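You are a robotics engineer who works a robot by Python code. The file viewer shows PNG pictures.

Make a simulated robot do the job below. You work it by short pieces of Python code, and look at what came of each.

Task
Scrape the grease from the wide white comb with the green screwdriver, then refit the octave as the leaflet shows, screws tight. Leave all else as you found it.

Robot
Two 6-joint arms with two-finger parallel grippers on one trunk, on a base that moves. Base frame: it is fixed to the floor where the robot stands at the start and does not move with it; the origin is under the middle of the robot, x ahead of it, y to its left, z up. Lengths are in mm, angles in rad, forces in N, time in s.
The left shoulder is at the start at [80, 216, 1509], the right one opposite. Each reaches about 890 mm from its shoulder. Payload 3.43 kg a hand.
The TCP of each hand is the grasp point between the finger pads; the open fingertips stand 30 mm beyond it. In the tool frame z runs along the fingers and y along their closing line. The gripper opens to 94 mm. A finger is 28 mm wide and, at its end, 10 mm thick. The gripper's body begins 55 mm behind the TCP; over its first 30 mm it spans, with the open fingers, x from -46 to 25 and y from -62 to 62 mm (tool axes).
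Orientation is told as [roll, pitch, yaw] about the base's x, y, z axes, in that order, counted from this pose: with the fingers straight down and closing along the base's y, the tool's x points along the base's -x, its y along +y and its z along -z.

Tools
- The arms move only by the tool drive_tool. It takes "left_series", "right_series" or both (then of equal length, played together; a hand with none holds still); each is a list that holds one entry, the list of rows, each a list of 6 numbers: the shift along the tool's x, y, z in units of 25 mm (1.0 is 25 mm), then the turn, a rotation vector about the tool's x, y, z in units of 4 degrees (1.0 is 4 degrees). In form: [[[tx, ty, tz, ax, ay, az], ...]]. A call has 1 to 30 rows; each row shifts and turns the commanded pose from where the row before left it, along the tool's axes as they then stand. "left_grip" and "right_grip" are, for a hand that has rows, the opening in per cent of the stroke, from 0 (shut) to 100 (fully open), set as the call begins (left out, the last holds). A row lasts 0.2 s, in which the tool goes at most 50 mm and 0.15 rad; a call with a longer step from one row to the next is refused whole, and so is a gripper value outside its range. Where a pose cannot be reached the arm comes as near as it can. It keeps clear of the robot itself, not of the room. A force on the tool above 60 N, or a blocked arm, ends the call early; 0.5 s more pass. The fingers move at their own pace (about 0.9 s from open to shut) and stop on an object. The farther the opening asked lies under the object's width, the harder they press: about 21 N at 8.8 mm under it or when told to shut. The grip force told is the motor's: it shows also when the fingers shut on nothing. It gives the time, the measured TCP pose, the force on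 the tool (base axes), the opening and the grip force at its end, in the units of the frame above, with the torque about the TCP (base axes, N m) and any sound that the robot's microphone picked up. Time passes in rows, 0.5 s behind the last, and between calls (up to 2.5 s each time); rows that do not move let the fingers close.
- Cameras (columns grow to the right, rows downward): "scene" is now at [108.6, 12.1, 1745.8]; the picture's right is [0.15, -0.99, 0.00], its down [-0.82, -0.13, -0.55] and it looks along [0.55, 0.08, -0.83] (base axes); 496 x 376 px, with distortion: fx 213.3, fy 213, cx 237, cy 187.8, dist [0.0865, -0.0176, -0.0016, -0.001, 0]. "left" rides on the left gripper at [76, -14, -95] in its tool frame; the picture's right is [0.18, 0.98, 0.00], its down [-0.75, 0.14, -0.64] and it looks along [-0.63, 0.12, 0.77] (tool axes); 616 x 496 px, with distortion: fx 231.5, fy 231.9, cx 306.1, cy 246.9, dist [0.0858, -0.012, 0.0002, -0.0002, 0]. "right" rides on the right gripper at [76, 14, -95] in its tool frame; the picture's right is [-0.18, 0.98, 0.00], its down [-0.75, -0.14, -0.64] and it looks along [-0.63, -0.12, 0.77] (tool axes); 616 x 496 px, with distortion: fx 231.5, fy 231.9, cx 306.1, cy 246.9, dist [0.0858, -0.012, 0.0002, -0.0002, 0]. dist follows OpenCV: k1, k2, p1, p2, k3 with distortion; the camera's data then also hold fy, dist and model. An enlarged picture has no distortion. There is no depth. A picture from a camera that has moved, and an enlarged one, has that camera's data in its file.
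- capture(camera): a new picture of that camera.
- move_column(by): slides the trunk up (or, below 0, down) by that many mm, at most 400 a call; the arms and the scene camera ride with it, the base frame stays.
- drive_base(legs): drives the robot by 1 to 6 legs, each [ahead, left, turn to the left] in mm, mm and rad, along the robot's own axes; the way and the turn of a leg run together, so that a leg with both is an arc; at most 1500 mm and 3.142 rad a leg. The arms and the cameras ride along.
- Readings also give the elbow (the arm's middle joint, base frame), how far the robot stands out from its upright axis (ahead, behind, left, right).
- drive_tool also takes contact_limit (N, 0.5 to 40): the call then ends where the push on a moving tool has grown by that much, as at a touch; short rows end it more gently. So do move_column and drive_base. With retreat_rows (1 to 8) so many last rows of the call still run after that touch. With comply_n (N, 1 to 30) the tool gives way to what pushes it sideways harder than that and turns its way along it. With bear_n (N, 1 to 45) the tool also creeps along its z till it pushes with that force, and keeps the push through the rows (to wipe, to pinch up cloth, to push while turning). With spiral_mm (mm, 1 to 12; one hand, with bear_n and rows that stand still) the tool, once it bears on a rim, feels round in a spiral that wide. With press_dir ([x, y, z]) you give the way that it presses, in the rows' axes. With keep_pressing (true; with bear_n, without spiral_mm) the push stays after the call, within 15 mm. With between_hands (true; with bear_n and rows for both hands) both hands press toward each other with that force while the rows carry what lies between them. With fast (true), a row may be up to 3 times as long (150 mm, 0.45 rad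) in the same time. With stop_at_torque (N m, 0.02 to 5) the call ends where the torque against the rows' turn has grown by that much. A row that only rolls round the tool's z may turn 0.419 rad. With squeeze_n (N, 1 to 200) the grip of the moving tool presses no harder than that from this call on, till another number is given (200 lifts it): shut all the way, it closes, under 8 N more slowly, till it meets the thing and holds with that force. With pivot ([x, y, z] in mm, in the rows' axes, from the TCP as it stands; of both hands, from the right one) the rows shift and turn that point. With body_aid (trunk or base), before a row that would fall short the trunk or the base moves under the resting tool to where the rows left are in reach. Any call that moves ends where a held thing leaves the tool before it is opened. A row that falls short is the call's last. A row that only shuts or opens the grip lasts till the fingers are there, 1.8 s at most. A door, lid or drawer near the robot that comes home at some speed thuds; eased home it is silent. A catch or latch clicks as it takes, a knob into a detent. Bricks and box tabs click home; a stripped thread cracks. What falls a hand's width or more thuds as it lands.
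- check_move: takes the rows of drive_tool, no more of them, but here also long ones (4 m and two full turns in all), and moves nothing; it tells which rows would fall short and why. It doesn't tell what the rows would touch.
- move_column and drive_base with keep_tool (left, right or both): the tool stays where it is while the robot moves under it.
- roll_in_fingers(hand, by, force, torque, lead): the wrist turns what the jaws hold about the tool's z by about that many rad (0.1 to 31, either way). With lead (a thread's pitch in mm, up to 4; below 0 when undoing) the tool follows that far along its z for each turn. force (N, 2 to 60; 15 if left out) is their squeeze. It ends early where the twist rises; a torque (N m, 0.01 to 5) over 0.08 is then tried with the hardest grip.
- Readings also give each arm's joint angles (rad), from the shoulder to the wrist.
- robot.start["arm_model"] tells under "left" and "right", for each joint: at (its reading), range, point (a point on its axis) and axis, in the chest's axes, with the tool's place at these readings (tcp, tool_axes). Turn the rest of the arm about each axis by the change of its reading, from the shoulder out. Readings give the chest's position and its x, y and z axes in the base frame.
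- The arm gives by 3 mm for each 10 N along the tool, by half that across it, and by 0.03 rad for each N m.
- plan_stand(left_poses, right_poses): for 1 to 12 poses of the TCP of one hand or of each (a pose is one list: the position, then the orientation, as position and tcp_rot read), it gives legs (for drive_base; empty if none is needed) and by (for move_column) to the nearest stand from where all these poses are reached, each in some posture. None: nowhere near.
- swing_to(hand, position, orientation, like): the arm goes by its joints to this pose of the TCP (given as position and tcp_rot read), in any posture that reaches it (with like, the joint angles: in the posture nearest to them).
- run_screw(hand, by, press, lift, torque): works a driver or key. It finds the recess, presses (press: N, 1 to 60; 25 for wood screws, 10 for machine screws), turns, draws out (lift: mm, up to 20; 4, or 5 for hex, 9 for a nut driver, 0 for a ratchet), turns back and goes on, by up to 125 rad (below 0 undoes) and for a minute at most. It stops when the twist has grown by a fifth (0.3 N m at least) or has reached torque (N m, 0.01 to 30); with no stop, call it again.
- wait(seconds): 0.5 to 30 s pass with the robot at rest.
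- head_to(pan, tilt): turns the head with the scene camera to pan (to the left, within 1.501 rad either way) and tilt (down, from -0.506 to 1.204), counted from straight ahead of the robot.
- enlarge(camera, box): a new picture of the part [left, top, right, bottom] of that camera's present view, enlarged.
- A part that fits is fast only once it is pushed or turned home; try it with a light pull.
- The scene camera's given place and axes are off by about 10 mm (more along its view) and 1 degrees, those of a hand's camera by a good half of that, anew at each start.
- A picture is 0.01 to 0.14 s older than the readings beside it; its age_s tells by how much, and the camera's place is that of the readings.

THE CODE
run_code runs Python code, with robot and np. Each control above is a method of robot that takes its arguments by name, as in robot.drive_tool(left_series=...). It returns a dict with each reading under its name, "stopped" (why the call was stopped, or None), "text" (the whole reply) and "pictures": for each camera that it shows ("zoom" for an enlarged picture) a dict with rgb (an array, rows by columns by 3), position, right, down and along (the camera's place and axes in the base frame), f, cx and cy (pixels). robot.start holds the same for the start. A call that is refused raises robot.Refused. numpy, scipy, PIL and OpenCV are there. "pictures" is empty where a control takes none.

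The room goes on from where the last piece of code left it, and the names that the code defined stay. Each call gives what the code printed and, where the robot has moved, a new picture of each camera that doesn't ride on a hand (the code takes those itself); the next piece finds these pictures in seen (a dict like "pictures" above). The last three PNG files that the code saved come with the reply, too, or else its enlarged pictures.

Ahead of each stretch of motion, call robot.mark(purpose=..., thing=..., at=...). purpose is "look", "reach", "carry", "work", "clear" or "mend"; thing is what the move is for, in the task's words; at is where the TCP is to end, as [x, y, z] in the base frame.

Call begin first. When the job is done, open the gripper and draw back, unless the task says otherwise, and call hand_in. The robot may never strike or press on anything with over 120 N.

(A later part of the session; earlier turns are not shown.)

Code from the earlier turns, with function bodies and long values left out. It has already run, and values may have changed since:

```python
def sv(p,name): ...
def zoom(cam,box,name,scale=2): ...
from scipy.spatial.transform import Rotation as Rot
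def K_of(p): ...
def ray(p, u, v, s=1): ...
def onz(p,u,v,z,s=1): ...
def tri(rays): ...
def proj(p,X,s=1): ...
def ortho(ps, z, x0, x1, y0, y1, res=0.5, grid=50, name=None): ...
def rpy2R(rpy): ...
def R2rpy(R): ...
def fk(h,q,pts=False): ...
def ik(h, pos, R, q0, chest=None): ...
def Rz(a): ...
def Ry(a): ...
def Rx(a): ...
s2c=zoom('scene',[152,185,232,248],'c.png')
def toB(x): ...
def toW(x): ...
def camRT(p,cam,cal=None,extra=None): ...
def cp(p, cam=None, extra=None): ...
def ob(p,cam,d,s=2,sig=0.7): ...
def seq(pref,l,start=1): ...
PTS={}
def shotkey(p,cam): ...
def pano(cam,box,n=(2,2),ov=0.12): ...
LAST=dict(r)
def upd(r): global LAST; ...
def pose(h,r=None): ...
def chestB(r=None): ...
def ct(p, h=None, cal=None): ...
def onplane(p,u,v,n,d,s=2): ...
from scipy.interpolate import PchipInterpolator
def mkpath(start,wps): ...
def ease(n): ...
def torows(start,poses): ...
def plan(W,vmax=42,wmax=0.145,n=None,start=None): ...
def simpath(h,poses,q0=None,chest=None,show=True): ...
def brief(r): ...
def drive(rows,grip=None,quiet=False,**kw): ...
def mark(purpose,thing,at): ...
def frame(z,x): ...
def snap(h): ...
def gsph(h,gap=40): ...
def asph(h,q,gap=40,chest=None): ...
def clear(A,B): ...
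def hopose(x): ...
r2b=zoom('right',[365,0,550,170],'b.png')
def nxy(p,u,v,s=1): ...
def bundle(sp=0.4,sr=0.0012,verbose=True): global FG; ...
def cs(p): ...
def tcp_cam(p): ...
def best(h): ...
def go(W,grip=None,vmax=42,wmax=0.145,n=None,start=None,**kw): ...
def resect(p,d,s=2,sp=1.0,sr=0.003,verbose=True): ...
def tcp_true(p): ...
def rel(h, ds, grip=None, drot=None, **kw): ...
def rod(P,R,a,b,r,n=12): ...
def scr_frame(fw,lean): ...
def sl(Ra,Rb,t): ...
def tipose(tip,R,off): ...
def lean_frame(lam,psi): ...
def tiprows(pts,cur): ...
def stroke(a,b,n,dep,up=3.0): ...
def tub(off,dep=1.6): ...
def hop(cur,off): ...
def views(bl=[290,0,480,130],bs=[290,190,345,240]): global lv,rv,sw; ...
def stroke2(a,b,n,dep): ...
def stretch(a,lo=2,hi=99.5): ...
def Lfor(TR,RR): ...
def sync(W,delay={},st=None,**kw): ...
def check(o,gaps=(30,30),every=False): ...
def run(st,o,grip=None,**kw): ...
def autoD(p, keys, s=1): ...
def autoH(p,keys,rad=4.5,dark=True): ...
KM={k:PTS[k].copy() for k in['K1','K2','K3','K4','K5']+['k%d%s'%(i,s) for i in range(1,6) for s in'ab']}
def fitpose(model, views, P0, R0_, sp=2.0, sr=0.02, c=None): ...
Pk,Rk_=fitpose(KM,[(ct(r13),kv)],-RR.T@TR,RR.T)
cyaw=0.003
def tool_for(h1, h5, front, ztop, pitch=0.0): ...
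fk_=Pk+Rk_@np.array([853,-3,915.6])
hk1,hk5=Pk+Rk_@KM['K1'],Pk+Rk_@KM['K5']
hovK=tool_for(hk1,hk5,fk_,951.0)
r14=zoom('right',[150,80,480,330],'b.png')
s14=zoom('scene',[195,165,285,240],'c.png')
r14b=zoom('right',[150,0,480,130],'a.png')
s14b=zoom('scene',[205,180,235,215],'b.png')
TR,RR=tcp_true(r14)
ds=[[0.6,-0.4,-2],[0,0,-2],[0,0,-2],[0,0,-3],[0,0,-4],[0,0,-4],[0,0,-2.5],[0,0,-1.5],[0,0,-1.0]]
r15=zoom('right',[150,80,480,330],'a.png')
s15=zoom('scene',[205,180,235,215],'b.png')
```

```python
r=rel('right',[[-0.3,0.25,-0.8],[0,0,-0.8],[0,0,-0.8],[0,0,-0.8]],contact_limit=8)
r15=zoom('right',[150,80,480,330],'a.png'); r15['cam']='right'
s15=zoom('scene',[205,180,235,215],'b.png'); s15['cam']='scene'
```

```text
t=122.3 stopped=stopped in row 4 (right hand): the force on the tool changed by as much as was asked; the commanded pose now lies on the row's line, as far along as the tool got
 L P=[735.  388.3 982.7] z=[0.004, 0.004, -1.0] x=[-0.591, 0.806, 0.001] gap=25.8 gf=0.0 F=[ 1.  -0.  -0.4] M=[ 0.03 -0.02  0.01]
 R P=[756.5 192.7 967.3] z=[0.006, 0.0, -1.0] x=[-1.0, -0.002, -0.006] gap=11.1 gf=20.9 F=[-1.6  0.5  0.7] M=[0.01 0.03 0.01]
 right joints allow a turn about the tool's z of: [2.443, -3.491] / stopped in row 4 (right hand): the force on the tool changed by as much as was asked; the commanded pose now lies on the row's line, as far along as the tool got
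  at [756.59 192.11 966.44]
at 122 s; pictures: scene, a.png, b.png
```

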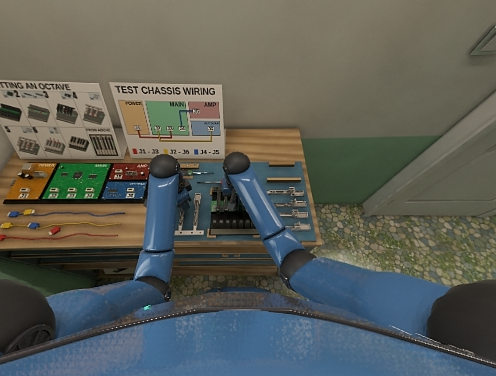

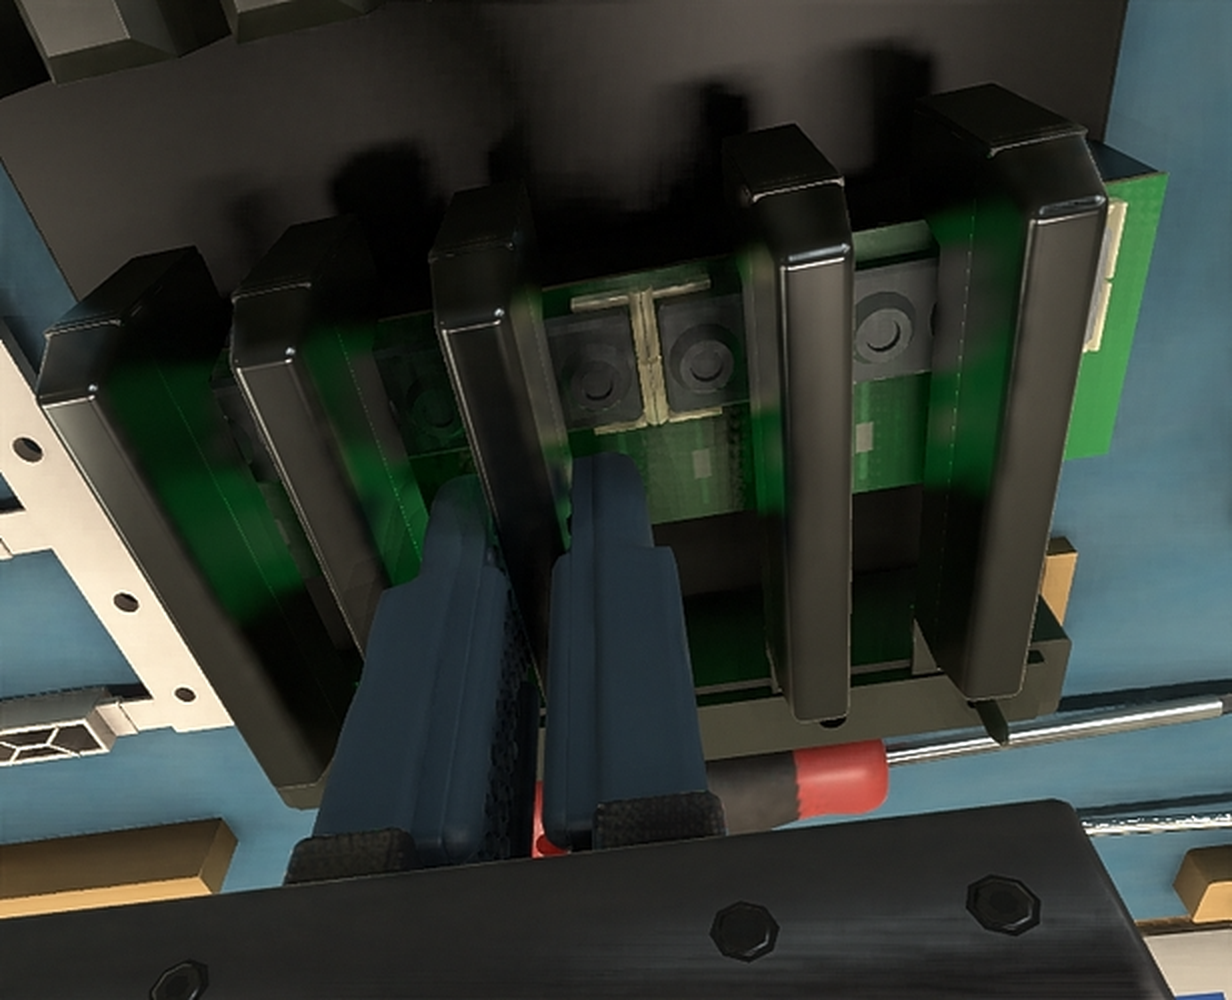

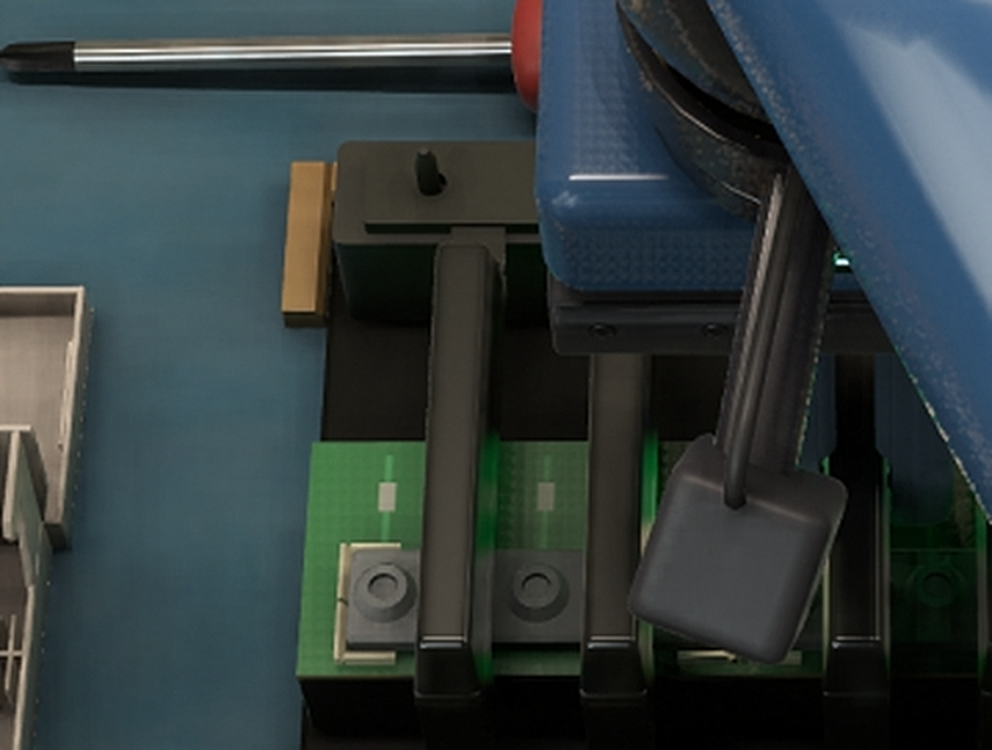

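```python
CH=chestB()
def comp(A,B): return (A[0]+A[1]@B[0],A[1]@B[1])
def inv(A): return (-A[1].T@A[0],A[1].T)
nC0=(np.array([646.3,397.5,903.0]),Rz(0.005)@np.diag([-1.,1,-1]))
gA=(np.array([-69,5.3,-20.]),np.eye(3)); gB=(np.array([-139,0,32.]),np.diag([-1.,1,-1]))
nC1=(np.array([815.8,201.7,931.6+20]),Rz(cyaw))
def combsph(keys):
    S=[(0,y,2,10) for y in np.linspace(-75,75,9)]
    for y in keys:
        S+=[(x,y,5,11) for x in np.linspace(-25,-155,8)]+[(-108,y,-14,12)]
    return np.array(S,float)
NS=combsph([47,0,-47])
def place(S,A): return np.c_[A[0]+S[:,:3]@A[1].T,S[:,3]]
qA0,e=ik('left',*comp(nC0,gA),LAST['left_joint angles'],CH); print(qA0,e)
qB1,e=ik('right',*comp(nC1,gB),LAST['right_joint angles'],CH); print(qB1,e)
def hoC(c,az,el,roll,sgn=-1):
    z=Rz(az)@np.array([0,sgn*np.cos(el),np.sin(el)]); R=frame(z,[0,0,1])@Rz(roll)
    return (np.array(c,float)-R@np.array([-95,0,5.]),R)
def ikbest(h,P,R,seeds):
    o=[ik(h,P,R,s,CH) for s in seeds]; o=[a for a in o if a[1]<0.5]
    return min(o,key=lambda a:np.abs(a[0]-seeds[0]).sum())[0] if o else None
res=[]
for c in[(760,230,1060),(700,230,1080),(820,230,1080)]:
  for az in np.radians([-20,0,20]):
    for el in np.radians([-15,0,15]):
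      for roll in np.radians(np.arange(-180,180,30)):
        A=hoC(c,az,el,roll)
        ql=ikbest('left',*comp(A,gA),[qA0,qA0*[1,1,1,1,0,1,0]+[0,0,0,0,1.5,0,0]])
        if ql is None: continue
        qr=ikbest('right',*comp(A,gB),[qB1,qB1*[1,1,1,1,0,1,0]+[0,0,0,0,1.5,0,0]])
        if qr is None: continue
        res.append((np.abs(ql-qA0).max()+np.abs(qr-qB1).max()+0.3*(np.abs(ql-qA0).sum()+np.abs(qr-qB1).sum()),c,np.degrees([az,el,roll]),ql,qr))
res.sort(key=lambda t:t[0])
for t in res[:12]: print(round(t[0],2),*t[1:])
```

```text
[ 0.01 -0.02  0.    1.84  0.   -1.82  0.  ] 4.745157211346648e-12
[-0.64  0.12  0.    1.87  0.   -1.99  0.64] 1.3938614466182414e-12
5.35 (700, 230, 1080) [  0. -15. 150.] [ 0.18 -0.08  0.    1.86  1.35 -1.79 -0.89] [-0.07 -0.    0.    1.59  1.83 -1.5   2.1 ]
5.39 (700, 230, 1080) [   0.    0. -180.] [ 0.17 -0.04  0.    1.62  1.57 -1.74 -1.55] [-0.08 -0.06  0.    1.87  1.55 -1.49  1.81]
5.41 (700, 230, 1080) [   0.  -15. -180.] [ 0.17 -0.04  0.    1.82  1.34 -1.78 -1.41] [-0.07 -0.06  0.    1.68  1.83 -1.49  1.6 ]
5.41 (760, 230, 1060) [ 20. -15. 150.] [ 0.13 -0.14  0.    1.85  1.28 -1.4  -0.85] [-0.1   0.45  0.    0.9   1.78 -1.87  1.95]
5.43 (760, 230, 1060) [ 20. -15. 120.] [ 0.12 -0.16  0.    1.9   1.27 -1.39 -0.3 ] [-0.11  0.55  0.    0.69  1.75 -1.88  2.34]
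5.45 (700, 230, 1080) [ 20. -15. 150.] [ 0.16 -0.3   0.    2.06  1.28 -1.44 -0.82] [-0.11  0.23  0.    1.3   1.83 -1.81  2.12]
5.46 (700, 230, 1080) [  0. -15. 120.] [ 0.18 -0.11  0.    1.91  1.35 -1.8  -0.34] [-0.08  0.05  0.    1.49  1.84 -1.5   2.56]
5.47 (760, 230, 1060) [  0. -15. 150.] [ 0.15  0.08  0.    1.62  1.33 -1.75 -0.96] [-0.06  0.18  0.    1.31  1.84 -1.53  2.  ]
5.47 (760, 230, 1060) [  0. -15. 120.] [ 0.15  0.05  0.    1.68  1.33 -1.75 -0.41] [-0.07  0.24  0.    1.17  1.84 -1.54  2.45]
5.47 (700, 230, 1080) [  20.  -15. -180.] [ 0.17 -0.26  0.    2.02  1.28 -1.45 -1.34] [-0.09  0.17  0.    1.41  1.84 -1.82  1.64]
5.47 (820, 230, 1080) [ 20. -15. 150.] [ 0.11  0.03  0.    1.74  1.26 -1.4  -0.79] [-0.09  0.74  0.    0.45  1.73 -1.91  1.78]
5.49 (760, 230, 1060) [  20.  -15. -180.] [ 0.14 -0.1   0.    1.81  1.28 -1.41 -1.37] [-0.08  0.37  0.    1.06  1.8  -1.87  1.5 ]
at 122 s; pictures: none, as the robot has not moved
```

```python
HOn=hoC((740,240,1085),0,0,np.pi)
Ln=comp(HOn,gA); Rn_=comp(HOn,gB); Rpre=(Rn_[0]-50*Rn_[1][:,2],Rn_[1])
gLn=comp(nC0,gA); gLn=(gLn[0]+[0,0,0.6],gLn[1]); print(gLn[0],Ln[0],Rpre[0])
TR,RR=best('right'); TL,RL_=best('left')
print('tail',[onz(cs(r2b),*c,905.5,2) for c in[(807,672),(810,697)]],[onz(cs(s2c),*c,905.5,2) for c in[(378,551),(411,551)]])
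W={'left':[(gLn[0]+[3,-2,38],sl(RL_,gLn[1],0.9)),(gLn[0]+[0,0,14],gLn[1]),gLn],
   'right':[(TR+[0,0,24],RR),(np.array([752,182,1030.]),sl(RR,Rpre[1],0.22)),Rpre]}
st,o=sync(W,delay={'right':2},st={'left':(TL,RL_),'right':(TR,RR)},left=dict(vmax=9))
QL,QR=check(o)
print(np.array([p[0] for p in o['right']]))
print([round(asph('right',q,17)[:,2].min()) for q in QR])
```

```text
[715.27 403.14 923.6 ] [ 745.3  265.  1059. ] [ 740.  163. 1129.]
tail [array([672.4 , 396.47, 905.5 ]), array([671.49, 405.72, 905.5 ])] [array([670.48, 407.78, 905.5 ]), array([670.5 , 396.76, 905.5 ])]
left rows 38 worst 0.0 max dq 0.03 end [ 0.01 -0.02  0.    1.84  0.   -1.82  0.  ] | min [-0.04 -0.02  0.    1.84 -0.   -1.99 -0.89] max [ 0.01  0.07  0.    1.94  0.   -1.82  0.  ]
right rows 38 worst 21.1 max dq 0.14 end [ 0.03  0.05  0.    1.76  1.58 -1.6   1.81] | min [-0.52  0.05  0.    1.61 -0.   -2.01  0.52] max [ 0.03  0.3   0.    1.76  1.58 -1.6   1.81]
clear [67, 66, 66, 68, 75, 88, 100, 105, 102, 101, 103, 108, 113, 115, 119, 123, 128, 130, 131, 132, 133, 134, 135, 136, 137, 138, 139, 141, 142, 143, 145, 146, 149, 153, 156, 159, 160, 160]
[[ 756.59  192.11  966.44]
 [ 756.59  192.11  966.44]
 [ 756.59  192.11  980.38]
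 [ 756.53  191.97  995.89]
 [ 755.79  190.24 1008.28]
 [ 754.02  186.25 1019.07]
 [ 752.25  182.49 1028.08]
 [ 750.99  180.12 1038.56]
 [ 749.75  177.84 1048.92]
 [ 748.55  175.64 1059.05]
 [ 747.38  173.52 1068.89]
 [ 746.24  171.52 1078.4 ]
 [ 745.14  169.66 1087.54]
 [ 744.08  167.96 1096.26]
 [ 743.07  166.46 1104.5 ]
 [ 742.12  165.16 1112.23]
 [ 741.22  164.1  1119.4 ]
 [ 740.59  163.47 1124.38]
 [ 740.19  163.14 1127.5 ]
 [ 740.    163.   1129.  ]
 [ 740.    163.   1129.  ]
 [ 740.    163.   1129.  ]
 [ 740.    163.   1129.  ]
 [ 740.    163.   1129.  ]
 [ 740.    163.   1129.  ]
 [ 740.    163.   1129.  ]
 [ 740.    163.   1129.  ]
 [ 740.    163.   1129.  ]
 [ 740.    163.   1129.  ]
 [ 740.    163.   1129.  ]
 [ 740.    163.   1129.  ]
 [ 740.    163.   1129.  ]
 [ 740.    163.   1129.  ]
 [ 740.    163.   1129.  ]
 [ 740.    163.   1129.  ]
 [ 740.    163.   1129.  ]
 [ 740.    163.   1129.  ]
 [ 740.    163.   1129.  ]]
[942, 942, 956, 972, 981, 986, 991, 1000, 1011, 1023, 1037, 1051, 1065, 1075, 1086, 1093, 1094, 1092, 1090, 1089, 1089, 1089, 1089, 1089, 1089, 1089, 1089, 1089, 1089, 1089, 1089, 1089, 1089, 1089, 1089, 1089, 1089, 1089]
at 122 s; pictures: none, as the robot has not moved
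```

```python
def fkB(h,q,ch=None):
    ch=ch or chestB(); T,R=fk(h,q); return ch[0]+ch[1]@T,ch[1]@R
def jpath(h,start,wps,vmax=42,wmax=0.14,vend=None,dend=25,vstart=None,dstart=20,q0=None,seeds=None,lin=()):
    # through waypoints in joint space (segments listed in lin go straight in space)
    ch=chestB(); q=np.array(LAST[h+'_joint angles']) if q0 is None else q0
    Qs=[];al=[start]+list(wps)
    for i,(P,R) in enumerate(al):
        if i>0 and (i-1) in lin:
            for t in(0.33,0.66):
                q,e=ik(h,al[i-1][0]*(1-t)+P*t,sl(al[i-1][1],R,t),q,ch); Qs.append(q)
        q,e=ik(h,P,R,seeds[i-1] if seeds and i>0 and seeds[i-1] is not None else q,ch); Qs.append(q)
        if e>0.5: print('unreachable',h,i,round(e,1))
    Qs=np.array(Qs); F=[fkB(h,a,ch) for a in Qs]
    L=np.r_[0,np.cumsum([max(np.linalg.norm(F[i+1][0]-F[i][0])/50,Rot.from_matrix(F[i][1].T@F[i+1][1]).magnitude()/0.15,1e-3) for i in range(len(F)-1)])]
    f=PchipInterpolator(L/L[-1],Qs); ts=np.linspace(0,1,240); D=[fkB(h,f(t),ch) for t in ts]
    dp=np.array([np.linalg.norm(D[i+1][0]-D[i][0]) for i in range(len(D)-1)]); da=np.array([Rot.from_matrix(D[i][1].T@D[i+1][1]).magnitude() for i in range(len(D)-1)])
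    v=np.full(len(dp),float(vmax)); rem=dp[::-1].cumsum()[::-1]; don=dp.cumsum()
    if vend: v=np.minimum(v,vend+(vmax-vend)*np.clip((rem-dend*0.4)/(dend*2),0,1))
    if vstart: v=np.minimum(v,vstart+(vmax-vstart)*np.clip((don-dstart*0.4)/(dstart*2),0,1))
    E=np.r_[0,np.cumsum(np.maximum(dp/v,da/wmax)+1e-9)]
    n=max(1,int(np.ceil(E[-1])))
    while True:
        e_=ease(n) if not(vend or vstart) else ease2(n)
        if np.diff(np.r_[0,e_]).max()*E[-1]<=1.0: break
        n+=1
    out=[fkB(h,f(np.interp(x*E[-1],E,ts)),ch) for x in e_]; out[-1]=(np.array(wps[-1][0],float),wps[-1][1]); return out
def ease2(n):
    w=np.ones(n); 
    if n>2: w[0]=w[-1]=0.55
    return np.cumsum(w)/w.sum()
def pad(st,o,delay={},tail=0):
    o={h:[st[h]]*delay.get(h,0)+o[h] for h in o}; n=max(len(v) for v in o.values())+tail
    return {h:v+[v[-1]]*(n-len(v)) for h,v in o.items()}
st={'left':(TL,RL_),'right':(TR,RR)}
gLn=(gLn[0]+[0,-0.6,0],gLn[1])
o={'left':jpath('left',st['left'],[(gLn[0]+[2,-1,36],sl(RL_,gLn[1],0.95)),gLn],vend=8,lin=[1]),
   'right':jpath('right',st['right'],[(TR+[0,0,28],RR),Rpre],vstart=12,seeds=[None,np.array([0.03,0.05,0,1.76,1.58,-1.6,1.81])],lin=[0])}
o=pad(st,o,{'right':2})
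QL,QR=check(o)
print(np.array([p[0] for p in o['right']])[:10])
print([round(asph('right',q,17)[:,2].min()) for q in QR])
```

```text
left rows 21 worst 0.0 max dq 0.12 end [ 0.   -0.02  0.    1.84  0.   -1.82  0.  ] | min [-0.04 -0.02  0.    1.84 -0.   -1.99 -0.83] max [ 0.    0.07  0.    1.93  0.   -1.82  0.  ]
right rows 21 worst 0.0 max dq 0.11 end [ 0.03  0.05  0.    1.76  1.58 -1.6   1.81] | min [-0.52  0.05  0.    1.61 -0.   -1.95  0.52] max [ 0.03  0.28  0.    1.76  1.58 -1.6   1.81]
clear [65, 64, 64, 65, 69, 77, 88, 98, 94, 93, 92, 92, 92, 95, 101, 108, 118, 128, 140, 153, 159]
[[ 756.59  192.11  966.44]
 [ 756.59  192.11  966.44]
 [ 756.59  192.11  972.69]
 [ 756.57  192.1   989.1 ]
 [ 759.13  196.04 1006.27]
 [ 758.11  199.39 1010.9 ]
 [ 756.05  202.11 1014.11]
 [ 753.55  204.39 1017.52]
 [ 750.87  206.2  1021.65]
 [ 748.19  207.48 1026.71]]
[942, 942, 949, 965, 981, 985, 987, 989, 993, 998, 1005, 1012, 1021, 1032, 1043, 1056, 1069, 1080, 1088, 1090, 1089]
at 122 s; pictures: none, as the robot has not moved
```

```python
import inspect
mark('reach','narrow white comb',gLn[0]); r=run(st,o,grip={'right':16.5})
pl=robot.capture(camera='left')['pictures']['left']; pl['cam']='left'
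from PIL import Image
Image.fromarray(pl['rgb']).resize((1232,992),Image.LANCZOS).save('l.png')
z1=zoom('scene',[150,90,330,230],'s.png')
```

```text
t=126.9 stopped=None
 L P=[715.1 401.6 922.7] z=[0.003, 0.004, -1.0] x=[-1.0, -0.004, -0.003] gap=25.8 gf=0.1 F=[ 0.4 -0.4 -0.6] M=[ 0.03  0.02 -0.02]
 R P=[ 740.6  163.9 1128.5] z=[-0.001, 1.0, -0.004] x=[-0.001, 0.004, 1.0] gap=17.1 gf=0.1 F=[ 0.5 -0.3 -0.3] M=[-0.03  0.03  0.  ]
 left joints allow a turn about the tool's z of: [2.967, -2.967] / right joints allow a turn about the tool's z of: [1.047, -4.712]
  at left [714.64 402.11 922.89] err [-0.63 -0.44 -0.71] [0.005, -0.003, -0.001]
  at right [ 740.24  164.36 1127.59] err [ 0.24  1.36 -1.41] [-0.003, 0.0, 0.002]
at 127 s; pictures: scene, l.png, s.png
```

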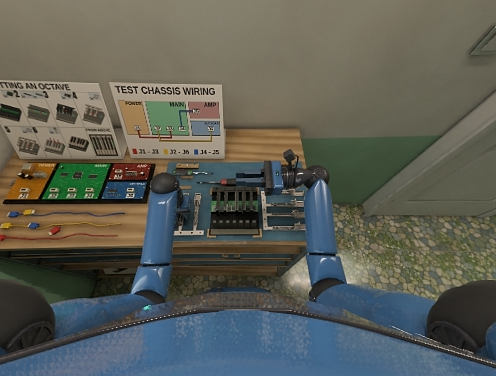

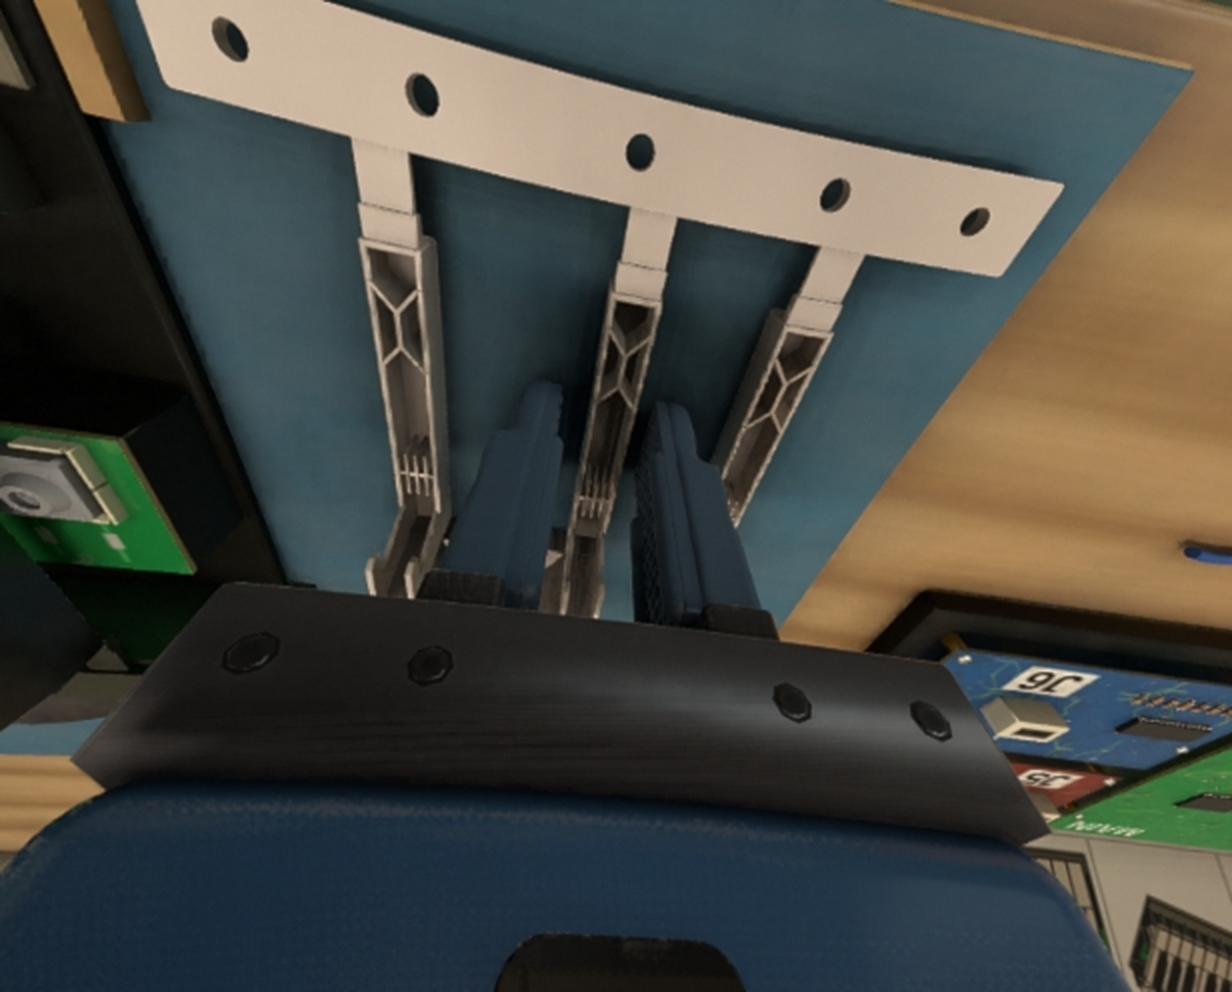

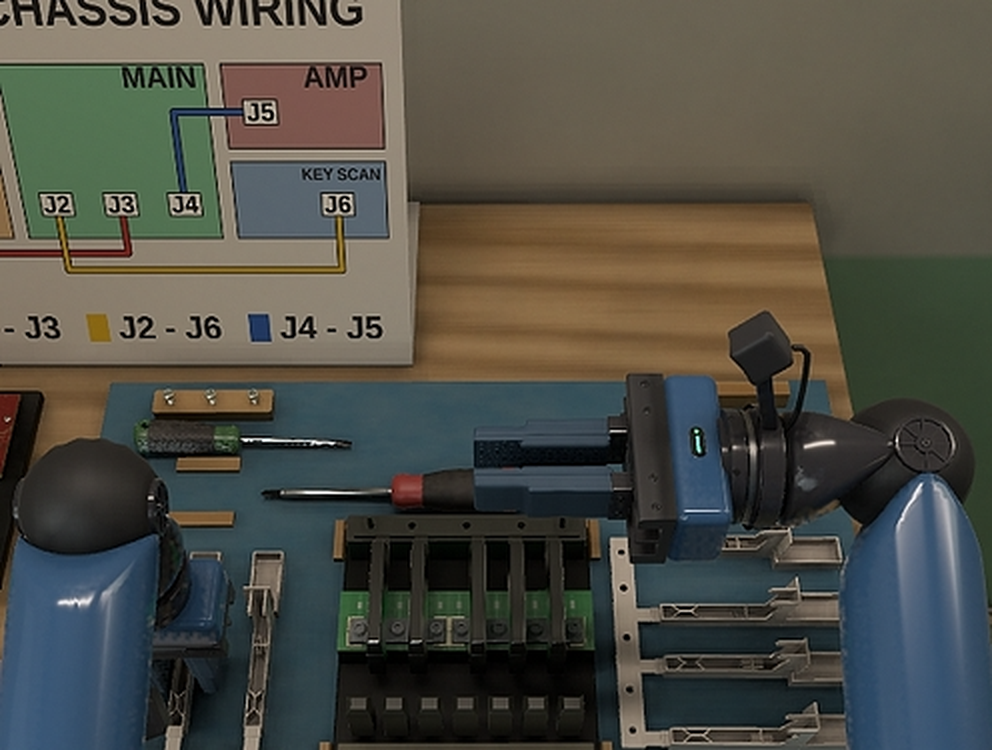

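```python
print({k:np.round(v,1).tolist() for k,v in PTS.items()})
z1=zoom('scene',[200,180,275,240],'s.png')
```

```text
{'W1': [671.8, 84.7, 900.4], 'W2': [701.8, 85.2, 900.3], 'W3': [741.7, 85.6, 900.6], 'W4': [781.6, 86.0, 900.7], 'W5': [811.7, 86.4, 900.7], 'K5': [956.9, -72.7, 915.6], 'matBR': [978.7, -94.2, 892.6], 'K3': [956.6, -2.7, 915.9], 'K4': [956.5, -42.4, 916.0], 'pFR': [722.1, 111.3, 921.5], 'pBR': [768.0, 111.4, 922.3], 'pFL': [721.4, 291.3, 921.9], 'pBL': [767.5, 291.5, 921.9], 'N5': [646.6, 327.1, 903.2], 'B1': [905.9, 214.2, 900.6], 'A1': [906.0, 251.4, 900.6], 'N1': [645.8, 467.8, 902.9], 'N2': [646.0, 437.6, 902.8], 'N3': [646.1, 397.3, 903.2], 'N4': [646.4, 357.3, 903.0], 'nh1': [809.5, 456.2, 902.7], 'nh2': [809.6, 434.1, 903.3], 'nh3': [809.8, 409.1, 903.0], 'nh4': [809.9, 386.8, 903.1], 'nh5': [810.1, 361.6, 902.9], 'nh6': [810.2, 339.7, 903.0], 'A2': [919.4, 252.6, 900.5], 'A3': [932.8, 254.0, 900.5], 'A4': [946.4, 255.3, 900.3], 'A5': [959.9, 256.6, 900.3], 'B2': [909.0, 201.7, 900.5], 'B3': [912.2, 189.1, 900.6], 'S1': [947.8, 442.8, 915.5], 'S2': [948.1, 408.8, 915.6], 'S3': [948.5, 374.3, 916.1], 'matBL': [976.2, 499.5, 891.6], 'gtip': [915.9, 296.8, 896.3], 'rtip': [864.7, 362.2, 897.3], 'B4': [915.3, 176.7, 900.5], 'B5': [918.2, 164.0, 900.6], 'B6': [921.4, 151.4, 900.6], 'B7': [924.4, 138.7, 900.7], 'ra': [837.3, 432.2, 896.3], 'rb': [849.0, 432.3, 896.4], 'rc': [837.4, 382.4, 896.9], 'rd': [849.1, 382.3, 896.8], 'bTL': [1022.2, 384.3, 924.9], 'bTR': [1022.6, 367.5, 924.4], 'bBL': [1010.3, 384.3, 904.0], 'bBR': [1010.5, 367.7, 903.9], 'P1': [815.4, 271.6, 944.5], 'H3': [815.9, 161.7, 928.1], 'H2': [815.8, 201.6, 928.2], 'H1': [815.6, 241.6, 928.1], 'P2': [817.3, 132.2, 943.1], 'D1': [756.6, 277.2, 921.9], 'D2': [756.5, 262.5, 922.2], 'D3':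 [756.6, 248.5, 922.1], 'D4': [756.8, 234.3, 922.1], 'D5': [756.7, 219.9, 922.3], 'D6': [756.8, 206.4, 922.2], 'D7': [756.8, 193.0, 922.2], 'D8': [756.9, 179.4, 922.1], 'D9': [756.9, 165.8, 922.3], 'D10': [757.0, 152.4, 922.3], 'D11': [757.1, 139.1, 922.3], 'D12': [757.1, 125.6, 922.4], 'K1': [956.3, 67.3, 915.5], 'K2': [956.4, 37.4, 915.8], 'matFR': [621.5, -94.5, 888.6], 't1f': [683.4, -78.4, 904.0], 't1n': [661.1, -78.7, 904.0], 't2f': [730.5, -77.9, 904.0], 't2n': [708.1, -78.3, 903.9], 't3n': [755.7, -78.4, 903.2], 't3f': [776.7, -77.9, 905.9], 's7a': [934.3, 135.3, 896.3], 's7b': [917.0, 131.2, 895.7], 's7c': [912.7, 222.3, 897.6], 's7d': [896.3, 218.3, 897.6], 's5a': [901.2, 241.9, 895.8], 's5b': [899.5, 260.0, 896.1], 's5c': [967.1, 248.9, 896.4], 's5d': [965.2, 265.9, 897.2], 'g7': [675.2, 129.9, 942.1], 'g6': [675.0, 153.9, 941.6], 'g5': [674.9, 177.5, 941.5], 'g4': [674.8, 201.0, 941.7], 'g3': [674.6, 224.5, 941.8], 'g2': [674.6, 247.9, 942.5], 'k1a': [852.8, 54.3, 940.7], 'k1b': [853.1, 61.8, 940.4], 'k2a': [853.0, 26.0, 940.6], 'k2b': [853.2, 33.4, 940.3], 'k3a': [853.0, -15.1, 940.9], 'k3b': [853.1, -7.9, 940.8], 'k4a': [853.2, -42.3, 940.4], 'k4b': [853.2, -34.9, 940.8], 'k5a': [853.5, -69.2, 940.8], 'k5b': [853.4, -62.1, 940.6], 'g1': [669.6, 270.3, 955.5]}
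at 127 s; pictures: s.png
```

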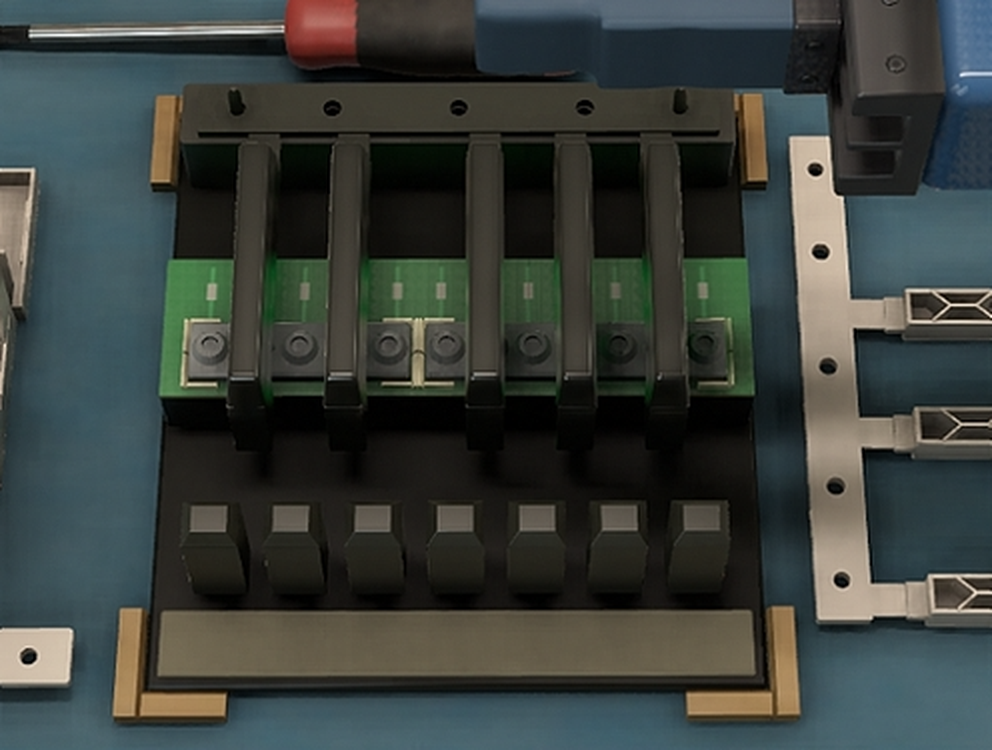

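```python
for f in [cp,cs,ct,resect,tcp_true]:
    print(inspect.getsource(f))
d=autoH(pl,['N1','N2','N3','N4','N5']); print(d)
resect(pl,d); print(tcp_true(pl))
q=cs(pl)
for nm,uv in dict(a=(612,295),b=(662,302),c=(577,505),d=(613,510)).items():
    print(nm,[np.round(onz(q,*uv,z,2),1).tolist() for z in (903,904,905)])
```

```text
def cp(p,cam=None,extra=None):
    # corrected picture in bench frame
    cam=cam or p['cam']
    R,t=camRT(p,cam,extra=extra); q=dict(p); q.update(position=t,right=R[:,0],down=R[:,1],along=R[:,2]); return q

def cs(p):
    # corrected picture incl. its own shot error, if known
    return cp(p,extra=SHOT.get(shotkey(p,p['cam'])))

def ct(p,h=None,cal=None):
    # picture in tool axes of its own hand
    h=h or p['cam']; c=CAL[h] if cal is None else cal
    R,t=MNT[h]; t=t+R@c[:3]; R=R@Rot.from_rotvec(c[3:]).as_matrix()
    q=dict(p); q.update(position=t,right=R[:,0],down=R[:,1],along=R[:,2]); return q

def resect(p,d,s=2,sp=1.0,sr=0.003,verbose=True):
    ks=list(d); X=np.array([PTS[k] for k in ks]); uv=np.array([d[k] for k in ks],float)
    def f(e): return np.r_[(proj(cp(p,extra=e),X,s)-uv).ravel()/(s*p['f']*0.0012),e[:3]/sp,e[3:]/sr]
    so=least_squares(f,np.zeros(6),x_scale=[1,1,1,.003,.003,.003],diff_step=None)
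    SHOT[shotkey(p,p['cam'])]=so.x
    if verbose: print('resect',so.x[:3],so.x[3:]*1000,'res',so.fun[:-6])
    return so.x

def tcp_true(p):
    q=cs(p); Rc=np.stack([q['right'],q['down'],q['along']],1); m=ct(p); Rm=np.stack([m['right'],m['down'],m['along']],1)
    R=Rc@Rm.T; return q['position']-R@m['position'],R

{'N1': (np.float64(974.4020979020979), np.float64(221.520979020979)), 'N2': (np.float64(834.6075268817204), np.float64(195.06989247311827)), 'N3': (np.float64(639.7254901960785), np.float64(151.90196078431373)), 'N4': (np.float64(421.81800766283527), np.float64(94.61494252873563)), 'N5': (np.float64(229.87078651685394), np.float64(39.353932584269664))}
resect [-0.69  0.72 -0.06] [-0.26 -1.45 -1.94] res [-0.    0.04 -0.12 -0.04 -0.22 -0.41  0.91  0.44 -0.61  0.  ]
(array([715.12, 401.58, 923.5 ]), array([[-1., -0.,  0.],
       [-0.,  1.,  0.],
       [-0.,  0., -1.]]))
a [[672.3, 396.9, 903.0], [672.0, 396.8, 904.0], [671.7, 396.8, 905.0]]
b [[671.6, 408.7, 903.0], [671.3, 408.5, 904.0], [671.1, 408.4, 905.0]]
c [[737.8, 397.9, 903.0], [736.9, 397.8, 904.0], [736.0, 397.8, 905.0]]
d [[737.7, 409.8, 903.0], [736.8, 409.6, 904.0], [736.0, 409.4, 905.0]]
at 127 s; pictures: none, as the robot has not moved
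```

```python
r=rel('left',[[0,1.6,0],[0,0,0],[0,0,0]],grip=0)
pl=snap('left'); Image.fromarray(pl['rgb']).resize((1232,992),Image.LANCZOS).save('l.png')
d=autoH(pl,['N1','N2','N3','N4','N5']); print(d)
print(nC0,nC1,HOn,gA,gB,Ln,Rn_,NS.shape)
```

```text
t=127.9 stopped=None
 L P=[715.6 404.1 923.3] z=[0.001, 0.004, -1.0] x=[-1.0, -0.004, -0.001] gap=12.0 gf=20.9 F=[ 0.2 -0.1  0.2] M=[-0.01  0.03 -0.03]
 R P=[ 740.5  164.2 1128.4] z=[-0.004, 1.0, -0.001] x=[-0.001, 0.001, 1.0] gap=17.1 gf=0.0 F=[ 1.1 -0.1  0.5] M=[-0.   -0.01  0.  ]
 left joints allow a turn about the tool's z of: [2.967, -2.967]
  at [715.52 404.08 923.37]
left mount by reading [ 76.44 -14.17 -94.93] by joints [ 76.64 -13.71 -96.11] rot [0.35 0.15 0.7 ] [-2.28 -0.1  -1.31]
{'N1': (np.float64(971.3111888111888), np.float64(219.9825174825175)), 'N2': (np.float64(830.6081081081081), np.float64(193.06216216216217)), 'N3': (np.float64(634.2663551401869), np.float64(149.00467289719626)), 'N4': (np.float64(414.1470588235294), np.float64(90.83823529411765)), 'N5': (np.float64(219.5260223048327), np.float64(34.462825278810406))}
(array([646.3, 397.5, 903. ]), array([[-1., -0.,  0.],
       [-0.,  1.,  0.],
       [ 0.,  0., -1.]])) (array([815.8, 201.7, 951.6]), array([[ 1., -0.,  0.],
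       [ 0.,  1.,  0.],
       [ 0.,  0.,  1.]])) (array([740., 245., 990.]), array([[-0.,  1.,  0.],
       [ 0.,  0., -1.],
       [-1., -0.,  0.]])) (array([-69. ,   5.3, -20. ]), array([[1., 0., 0.],
       [0., 1., 0.],
       [0., 0., 1.]])) (array([-139.,    0.,   32.]), array([[-1.,  0.,  0.],
       [ 0.,  1.,  0.],
       [ 0.,  0., -1.]])) (array([ 745.3,  265. , 1059. ]), array([[-0.,  1.,  0.],
       [ 0.,  0., -1.],
       [-1., -0.,  0.]])) (array([ 740.,  213., 1129.]), array([[ 0.,  1.,  0.],
       [ 0.,  0.,  1.],
       [ 1., -0.,  0.]])) (36, 4)
at 128 s; pictures: scene, l.png
```

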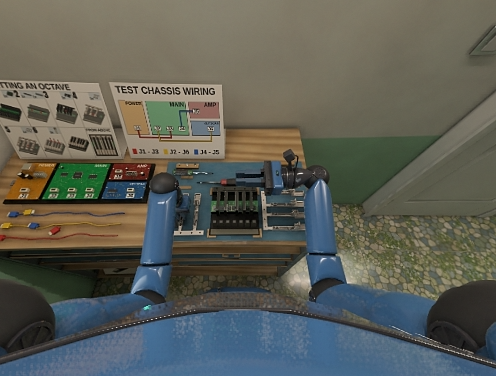

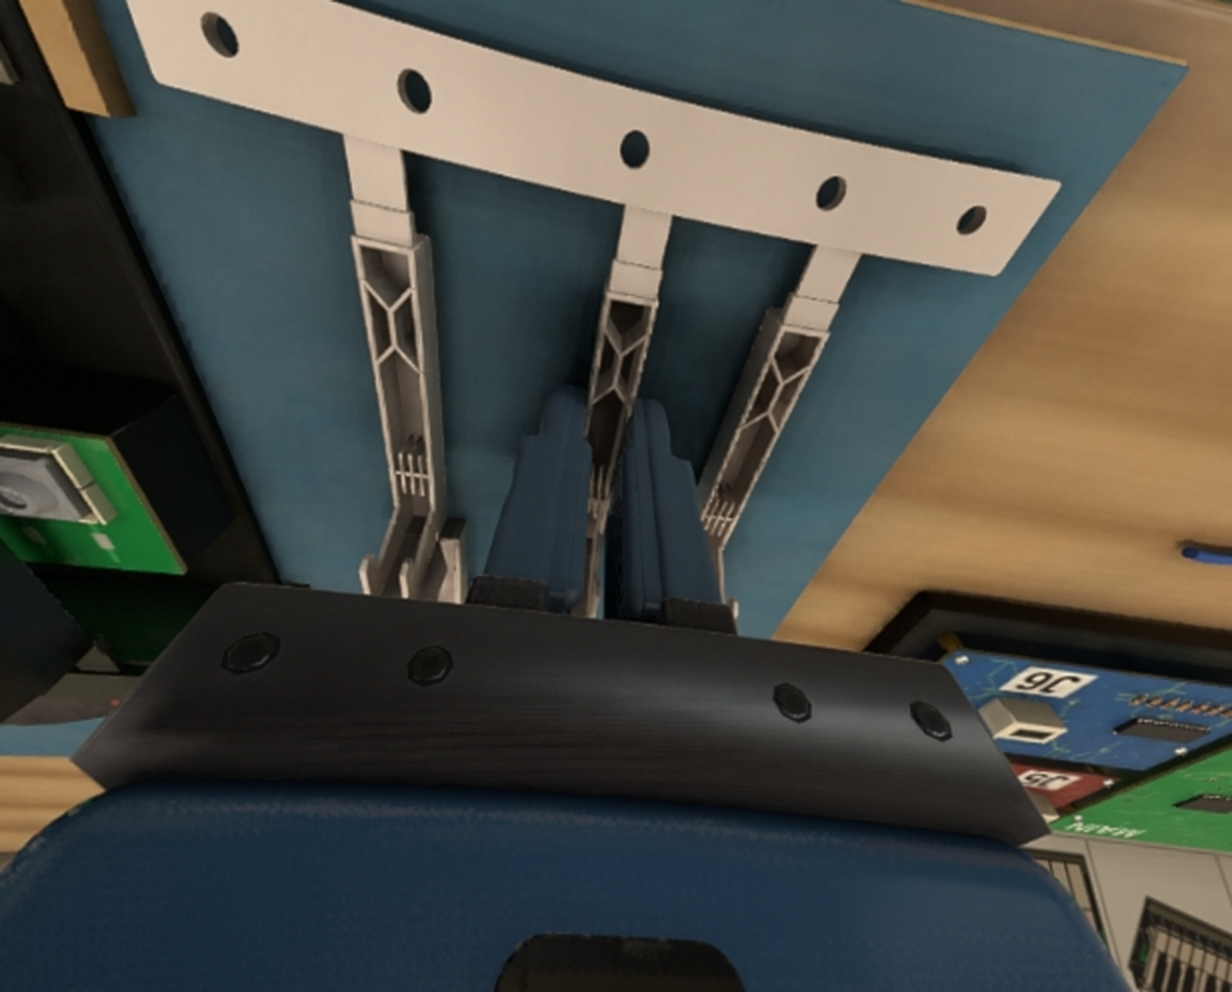

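```python
MN={'N1':np.array([0,70,0.]),'N2':np.array([0,40,0.]),'N3':np.array([0,0,0.]),'N4':np.array([0,-40,0.]),'N5':np.array([0,-70,0.])}
iA=inv(gA)
CinL=fitpose(MN,[(ct(pl),d)],iA[0],iA[1],sp=2.0,sr=0.01); print(CinL,Rot.from_matrix(CinL[1]).as_rotvec())
st={'left':best('left'),'right':best('right')}
P0,R0=st['left']
Ln2=comp(HOn,(gA[0],gA[1]))
o={'left':jpath('left',st['left'],[(P0+[0,0,35],R0),(np.array([728,372,1020.]),sl(R0,Ln2[1],0.35)),Ln2],vstart=14,dstart=15,lin=(0,)),'right':[st['right']]}
o=pad(st,o,tail=2)
QL,QR=check(o,(12,36))
for (P,R),qr in zip(o['left'],QR):
    S=place(NS,comp((P,R),CinL)); low=S[:,2]-S[:,3]
    over=(S[:,1]-S[:,3]<300)
    print(np.round(P),'low',round(low.min()),'low over chassis',round(low[over].min()) if over.any() else None,'clr R',round(clear(S,asph('right',qr,36))))
```

```text
fit [ 0.26  0.13 -0.77] [ 2.85  0.   -0.87] res [ 0.06 -0.19 -0.08 -0.07  0.09  0.51 -0.3  -0.04  0.22 -0.2 ]
(array([69.26, -5.17, 19.23]), array([[ 1.,  0., -0.],
       [-0.,  1., -0.],
       [-0.,  0.,  1.]])) [ 0.  0. -0.]
left rows 20 worst 0.0 max dq 0.13 end [ 0.18  0.07  0.    1.52  1.57 -1.75 -1.55] | min [ 0.   -0.1   0.    1.52 -0.   -1.93 -1.55] max [ 0.22  0.07  0.    2.12  1.57 -1.75 -0.  ]
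right rows 20 worst 0.0 max dq 0.0 end [ 0.03  0.05  0.    1.76  1.58 -1.6   1.81] | min [ 0.03  0.05  0.    1.76  1.58 -1.6   1.81] max [ 0.03  0.05  0.    1.76  1.58 -1.6   1.81]
clear [157, 148, 152, 157, 157, 154, 149, 140, 133, 128, 117, 103, 91, 81, 73, 67, 64, 61, 61, 61]
[716. 404. 931.] low 896 low over chassis None clr R 235
[716. 404. 959.] low 924 low over chassis None clr R 214
[724. 404. 980.] low 937 low over chassis None clr R 193
[726. 401. 990.] low 936 low over chassis None clr R 179
[727. 397. 998.] low 934 low over chassis None clr R 163
[ 728.  389. 1007.] low 935 low over chassis None clr R 140
[ 728.  378. 1016.] low 937 low over chassis 1022 clr R 115
[ 728.  362. 1025.] low 941 low over chassis 1008 clr R 88
[ 727.  346. 1033.] low 945 low over chassis 993 clr R 65
[ 726.  332. 1040.] low 948 low over chassis 990 clr R 48
[ 724.  318. 1045.] low 951 low over chassis 991 clr R 35
[ 724.  306. 1050.] low 954 low over chassis 981 clr R 22
[ 724.  295. 1054.] low 958 low over chassis 972 clr R 18
[ 725.  285. 1056.] low 961 low over chassis 961 clr R 20
[ 728.  277. 1058.] low 966 low over chassis 966 clr R 25
[ 733.  271. 1059.] low 971 low over chassis 971 clr R 31
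[ 740.  267. 1059.] low 976 low over chassis 976 clr R 36
[ 745.  265. 1059.] low 980 low over chassis 980 clr R 39
[ 745.  265. 1059.] low 980 low over chassis 980 clr R 39
[ 745.  265. 1059.] low 980 low over chassis 980 clr R 39
at 128 s; pictures: none, as the robot has not moved
```

```python
BOX={'chassis':([635,108,890],[828,296,930]),'bk':([715,132,890],[812,269,958]),'posts':([668,120,890],[682,282,944]),'pins':([812,128,890],[820,275,946]),
     'red':([846,156,890],[884,262,930]),'green':([896,380,890],[928,470,922]),'mat':([600,-100,880],[980,500,892])}
def cbox(S,keys=None):
    best_=(1e9,None)
    for k,(a,b) in BOX.items():
        if keys and k not in keys: continue
        dd=np.linalg.norm(np.maximum(np.maximum(np.array(a)-S[:,:3],S[:,:3]-np.array(b)),0),axis=1)-S[:,3]
        if dd.min()<best_[0]: best_=(round(dd.min()),k)
    return best_
print([cbox(place(NS,comp(A,CinL))) for A in o['left']])
print([cbox(asph('left',q_,12)) for q_ in QL])
```

```text
[(4, 'mat'), (19, 'chassis'), (30, 'chassis'), (38, 'chassis'), (42, 'mat'), (43, 'mat'), (45, 'mat'), (49, 'mat'), (53, 'mat'), (54, 'posts'), (50, 'posts'), (44, 'posts'), (36, 'bk'), (25, 'bk'), (14, 'bk'), (13, 'bk'), (18, 'bk'), (22, 'bk'), (22, 'bk'), (22, 'bk')]
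[(9, 'mat'), (37, 'mat'), (57, 'mat'), (65, 'mat'), (73, 'mat'), (81, 'mat'), (85, 'chassis'), (82, 'bk'), (74, 'bk'), (70, 'bk'), (69, 'bk'), (67, 'bk'), (69, 'bk'), (73, 'bk'), (78, 'bk'), (81, 'mat'), (67, 'mat'), (59, 'mat'), (59, 'mat'), (59, 'mat')]
at 128 s; pictures: none, as the robot has not moved
```

```python
mark('carry','narrow white comb',Ln2[0]); r=run(st,o,grip={'right':36})
pl=snap('left'); pr=snap('right')
Image.fromarray(pl['rgb']).resize((1232,992),Image.LANCZOS).save('l.png')
Image.fromarray(pr['rgb']).resize((1232,992),Image.LANCZOS).save('r.png')
zs=zoom('scene',[180,150,300,240],'s.png'); zs['cam']='scene'
```

```text
t=132.1 stopped=None
 L P=[ 743.7  265.5 1060.8] z=[0.007, -1.0, 0.003] x=[-0.002, -0.003, -1.0] gap=12.0 gf=21.0 F=[ 0.3 -0.3 -1.4] M=[-0.01  0.01 -0.02]
 R P=[ 740.7  164.3 1128.1] z=[0.001, 1.0, -0.003] x=[-0.005, 0.003, 1.0] gap=36.0 gf=0.2 F=[ 0.2  0.1 -0.1] M=[-0.02  0.01  0.01]
 left joints allow a turn about the tool's z of: [1.396, -4.538] / right joints allow a turn about the tool's z of: [1.047, -4.712]
  at left [ 743.61  265.22 1060.66] err [-1.69  0.22  1.66] [-0.004, -0.0, 0.003]
  at right [ 740.3   164.73 1127.28] err [ 0.1   0.   -0.23] [-0.0, -0.001, -0.001]
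left mount by reading [ 76.84 -13.53 -94.34] by joints [ 76.61 -15.91 -94.41] rot [-0.78 -7.13 -1.38] [-1.67 -2.03 -3.14]
right mount by reading [ 75.25  14.35 -94.01] by joints [ 76.04  13.92 -95.31] rot [-1.45 -5.48  1.13] [-1.15  0.06  1.55]
at 132 s; pictures: scene, l.png, r.png, s.png
```

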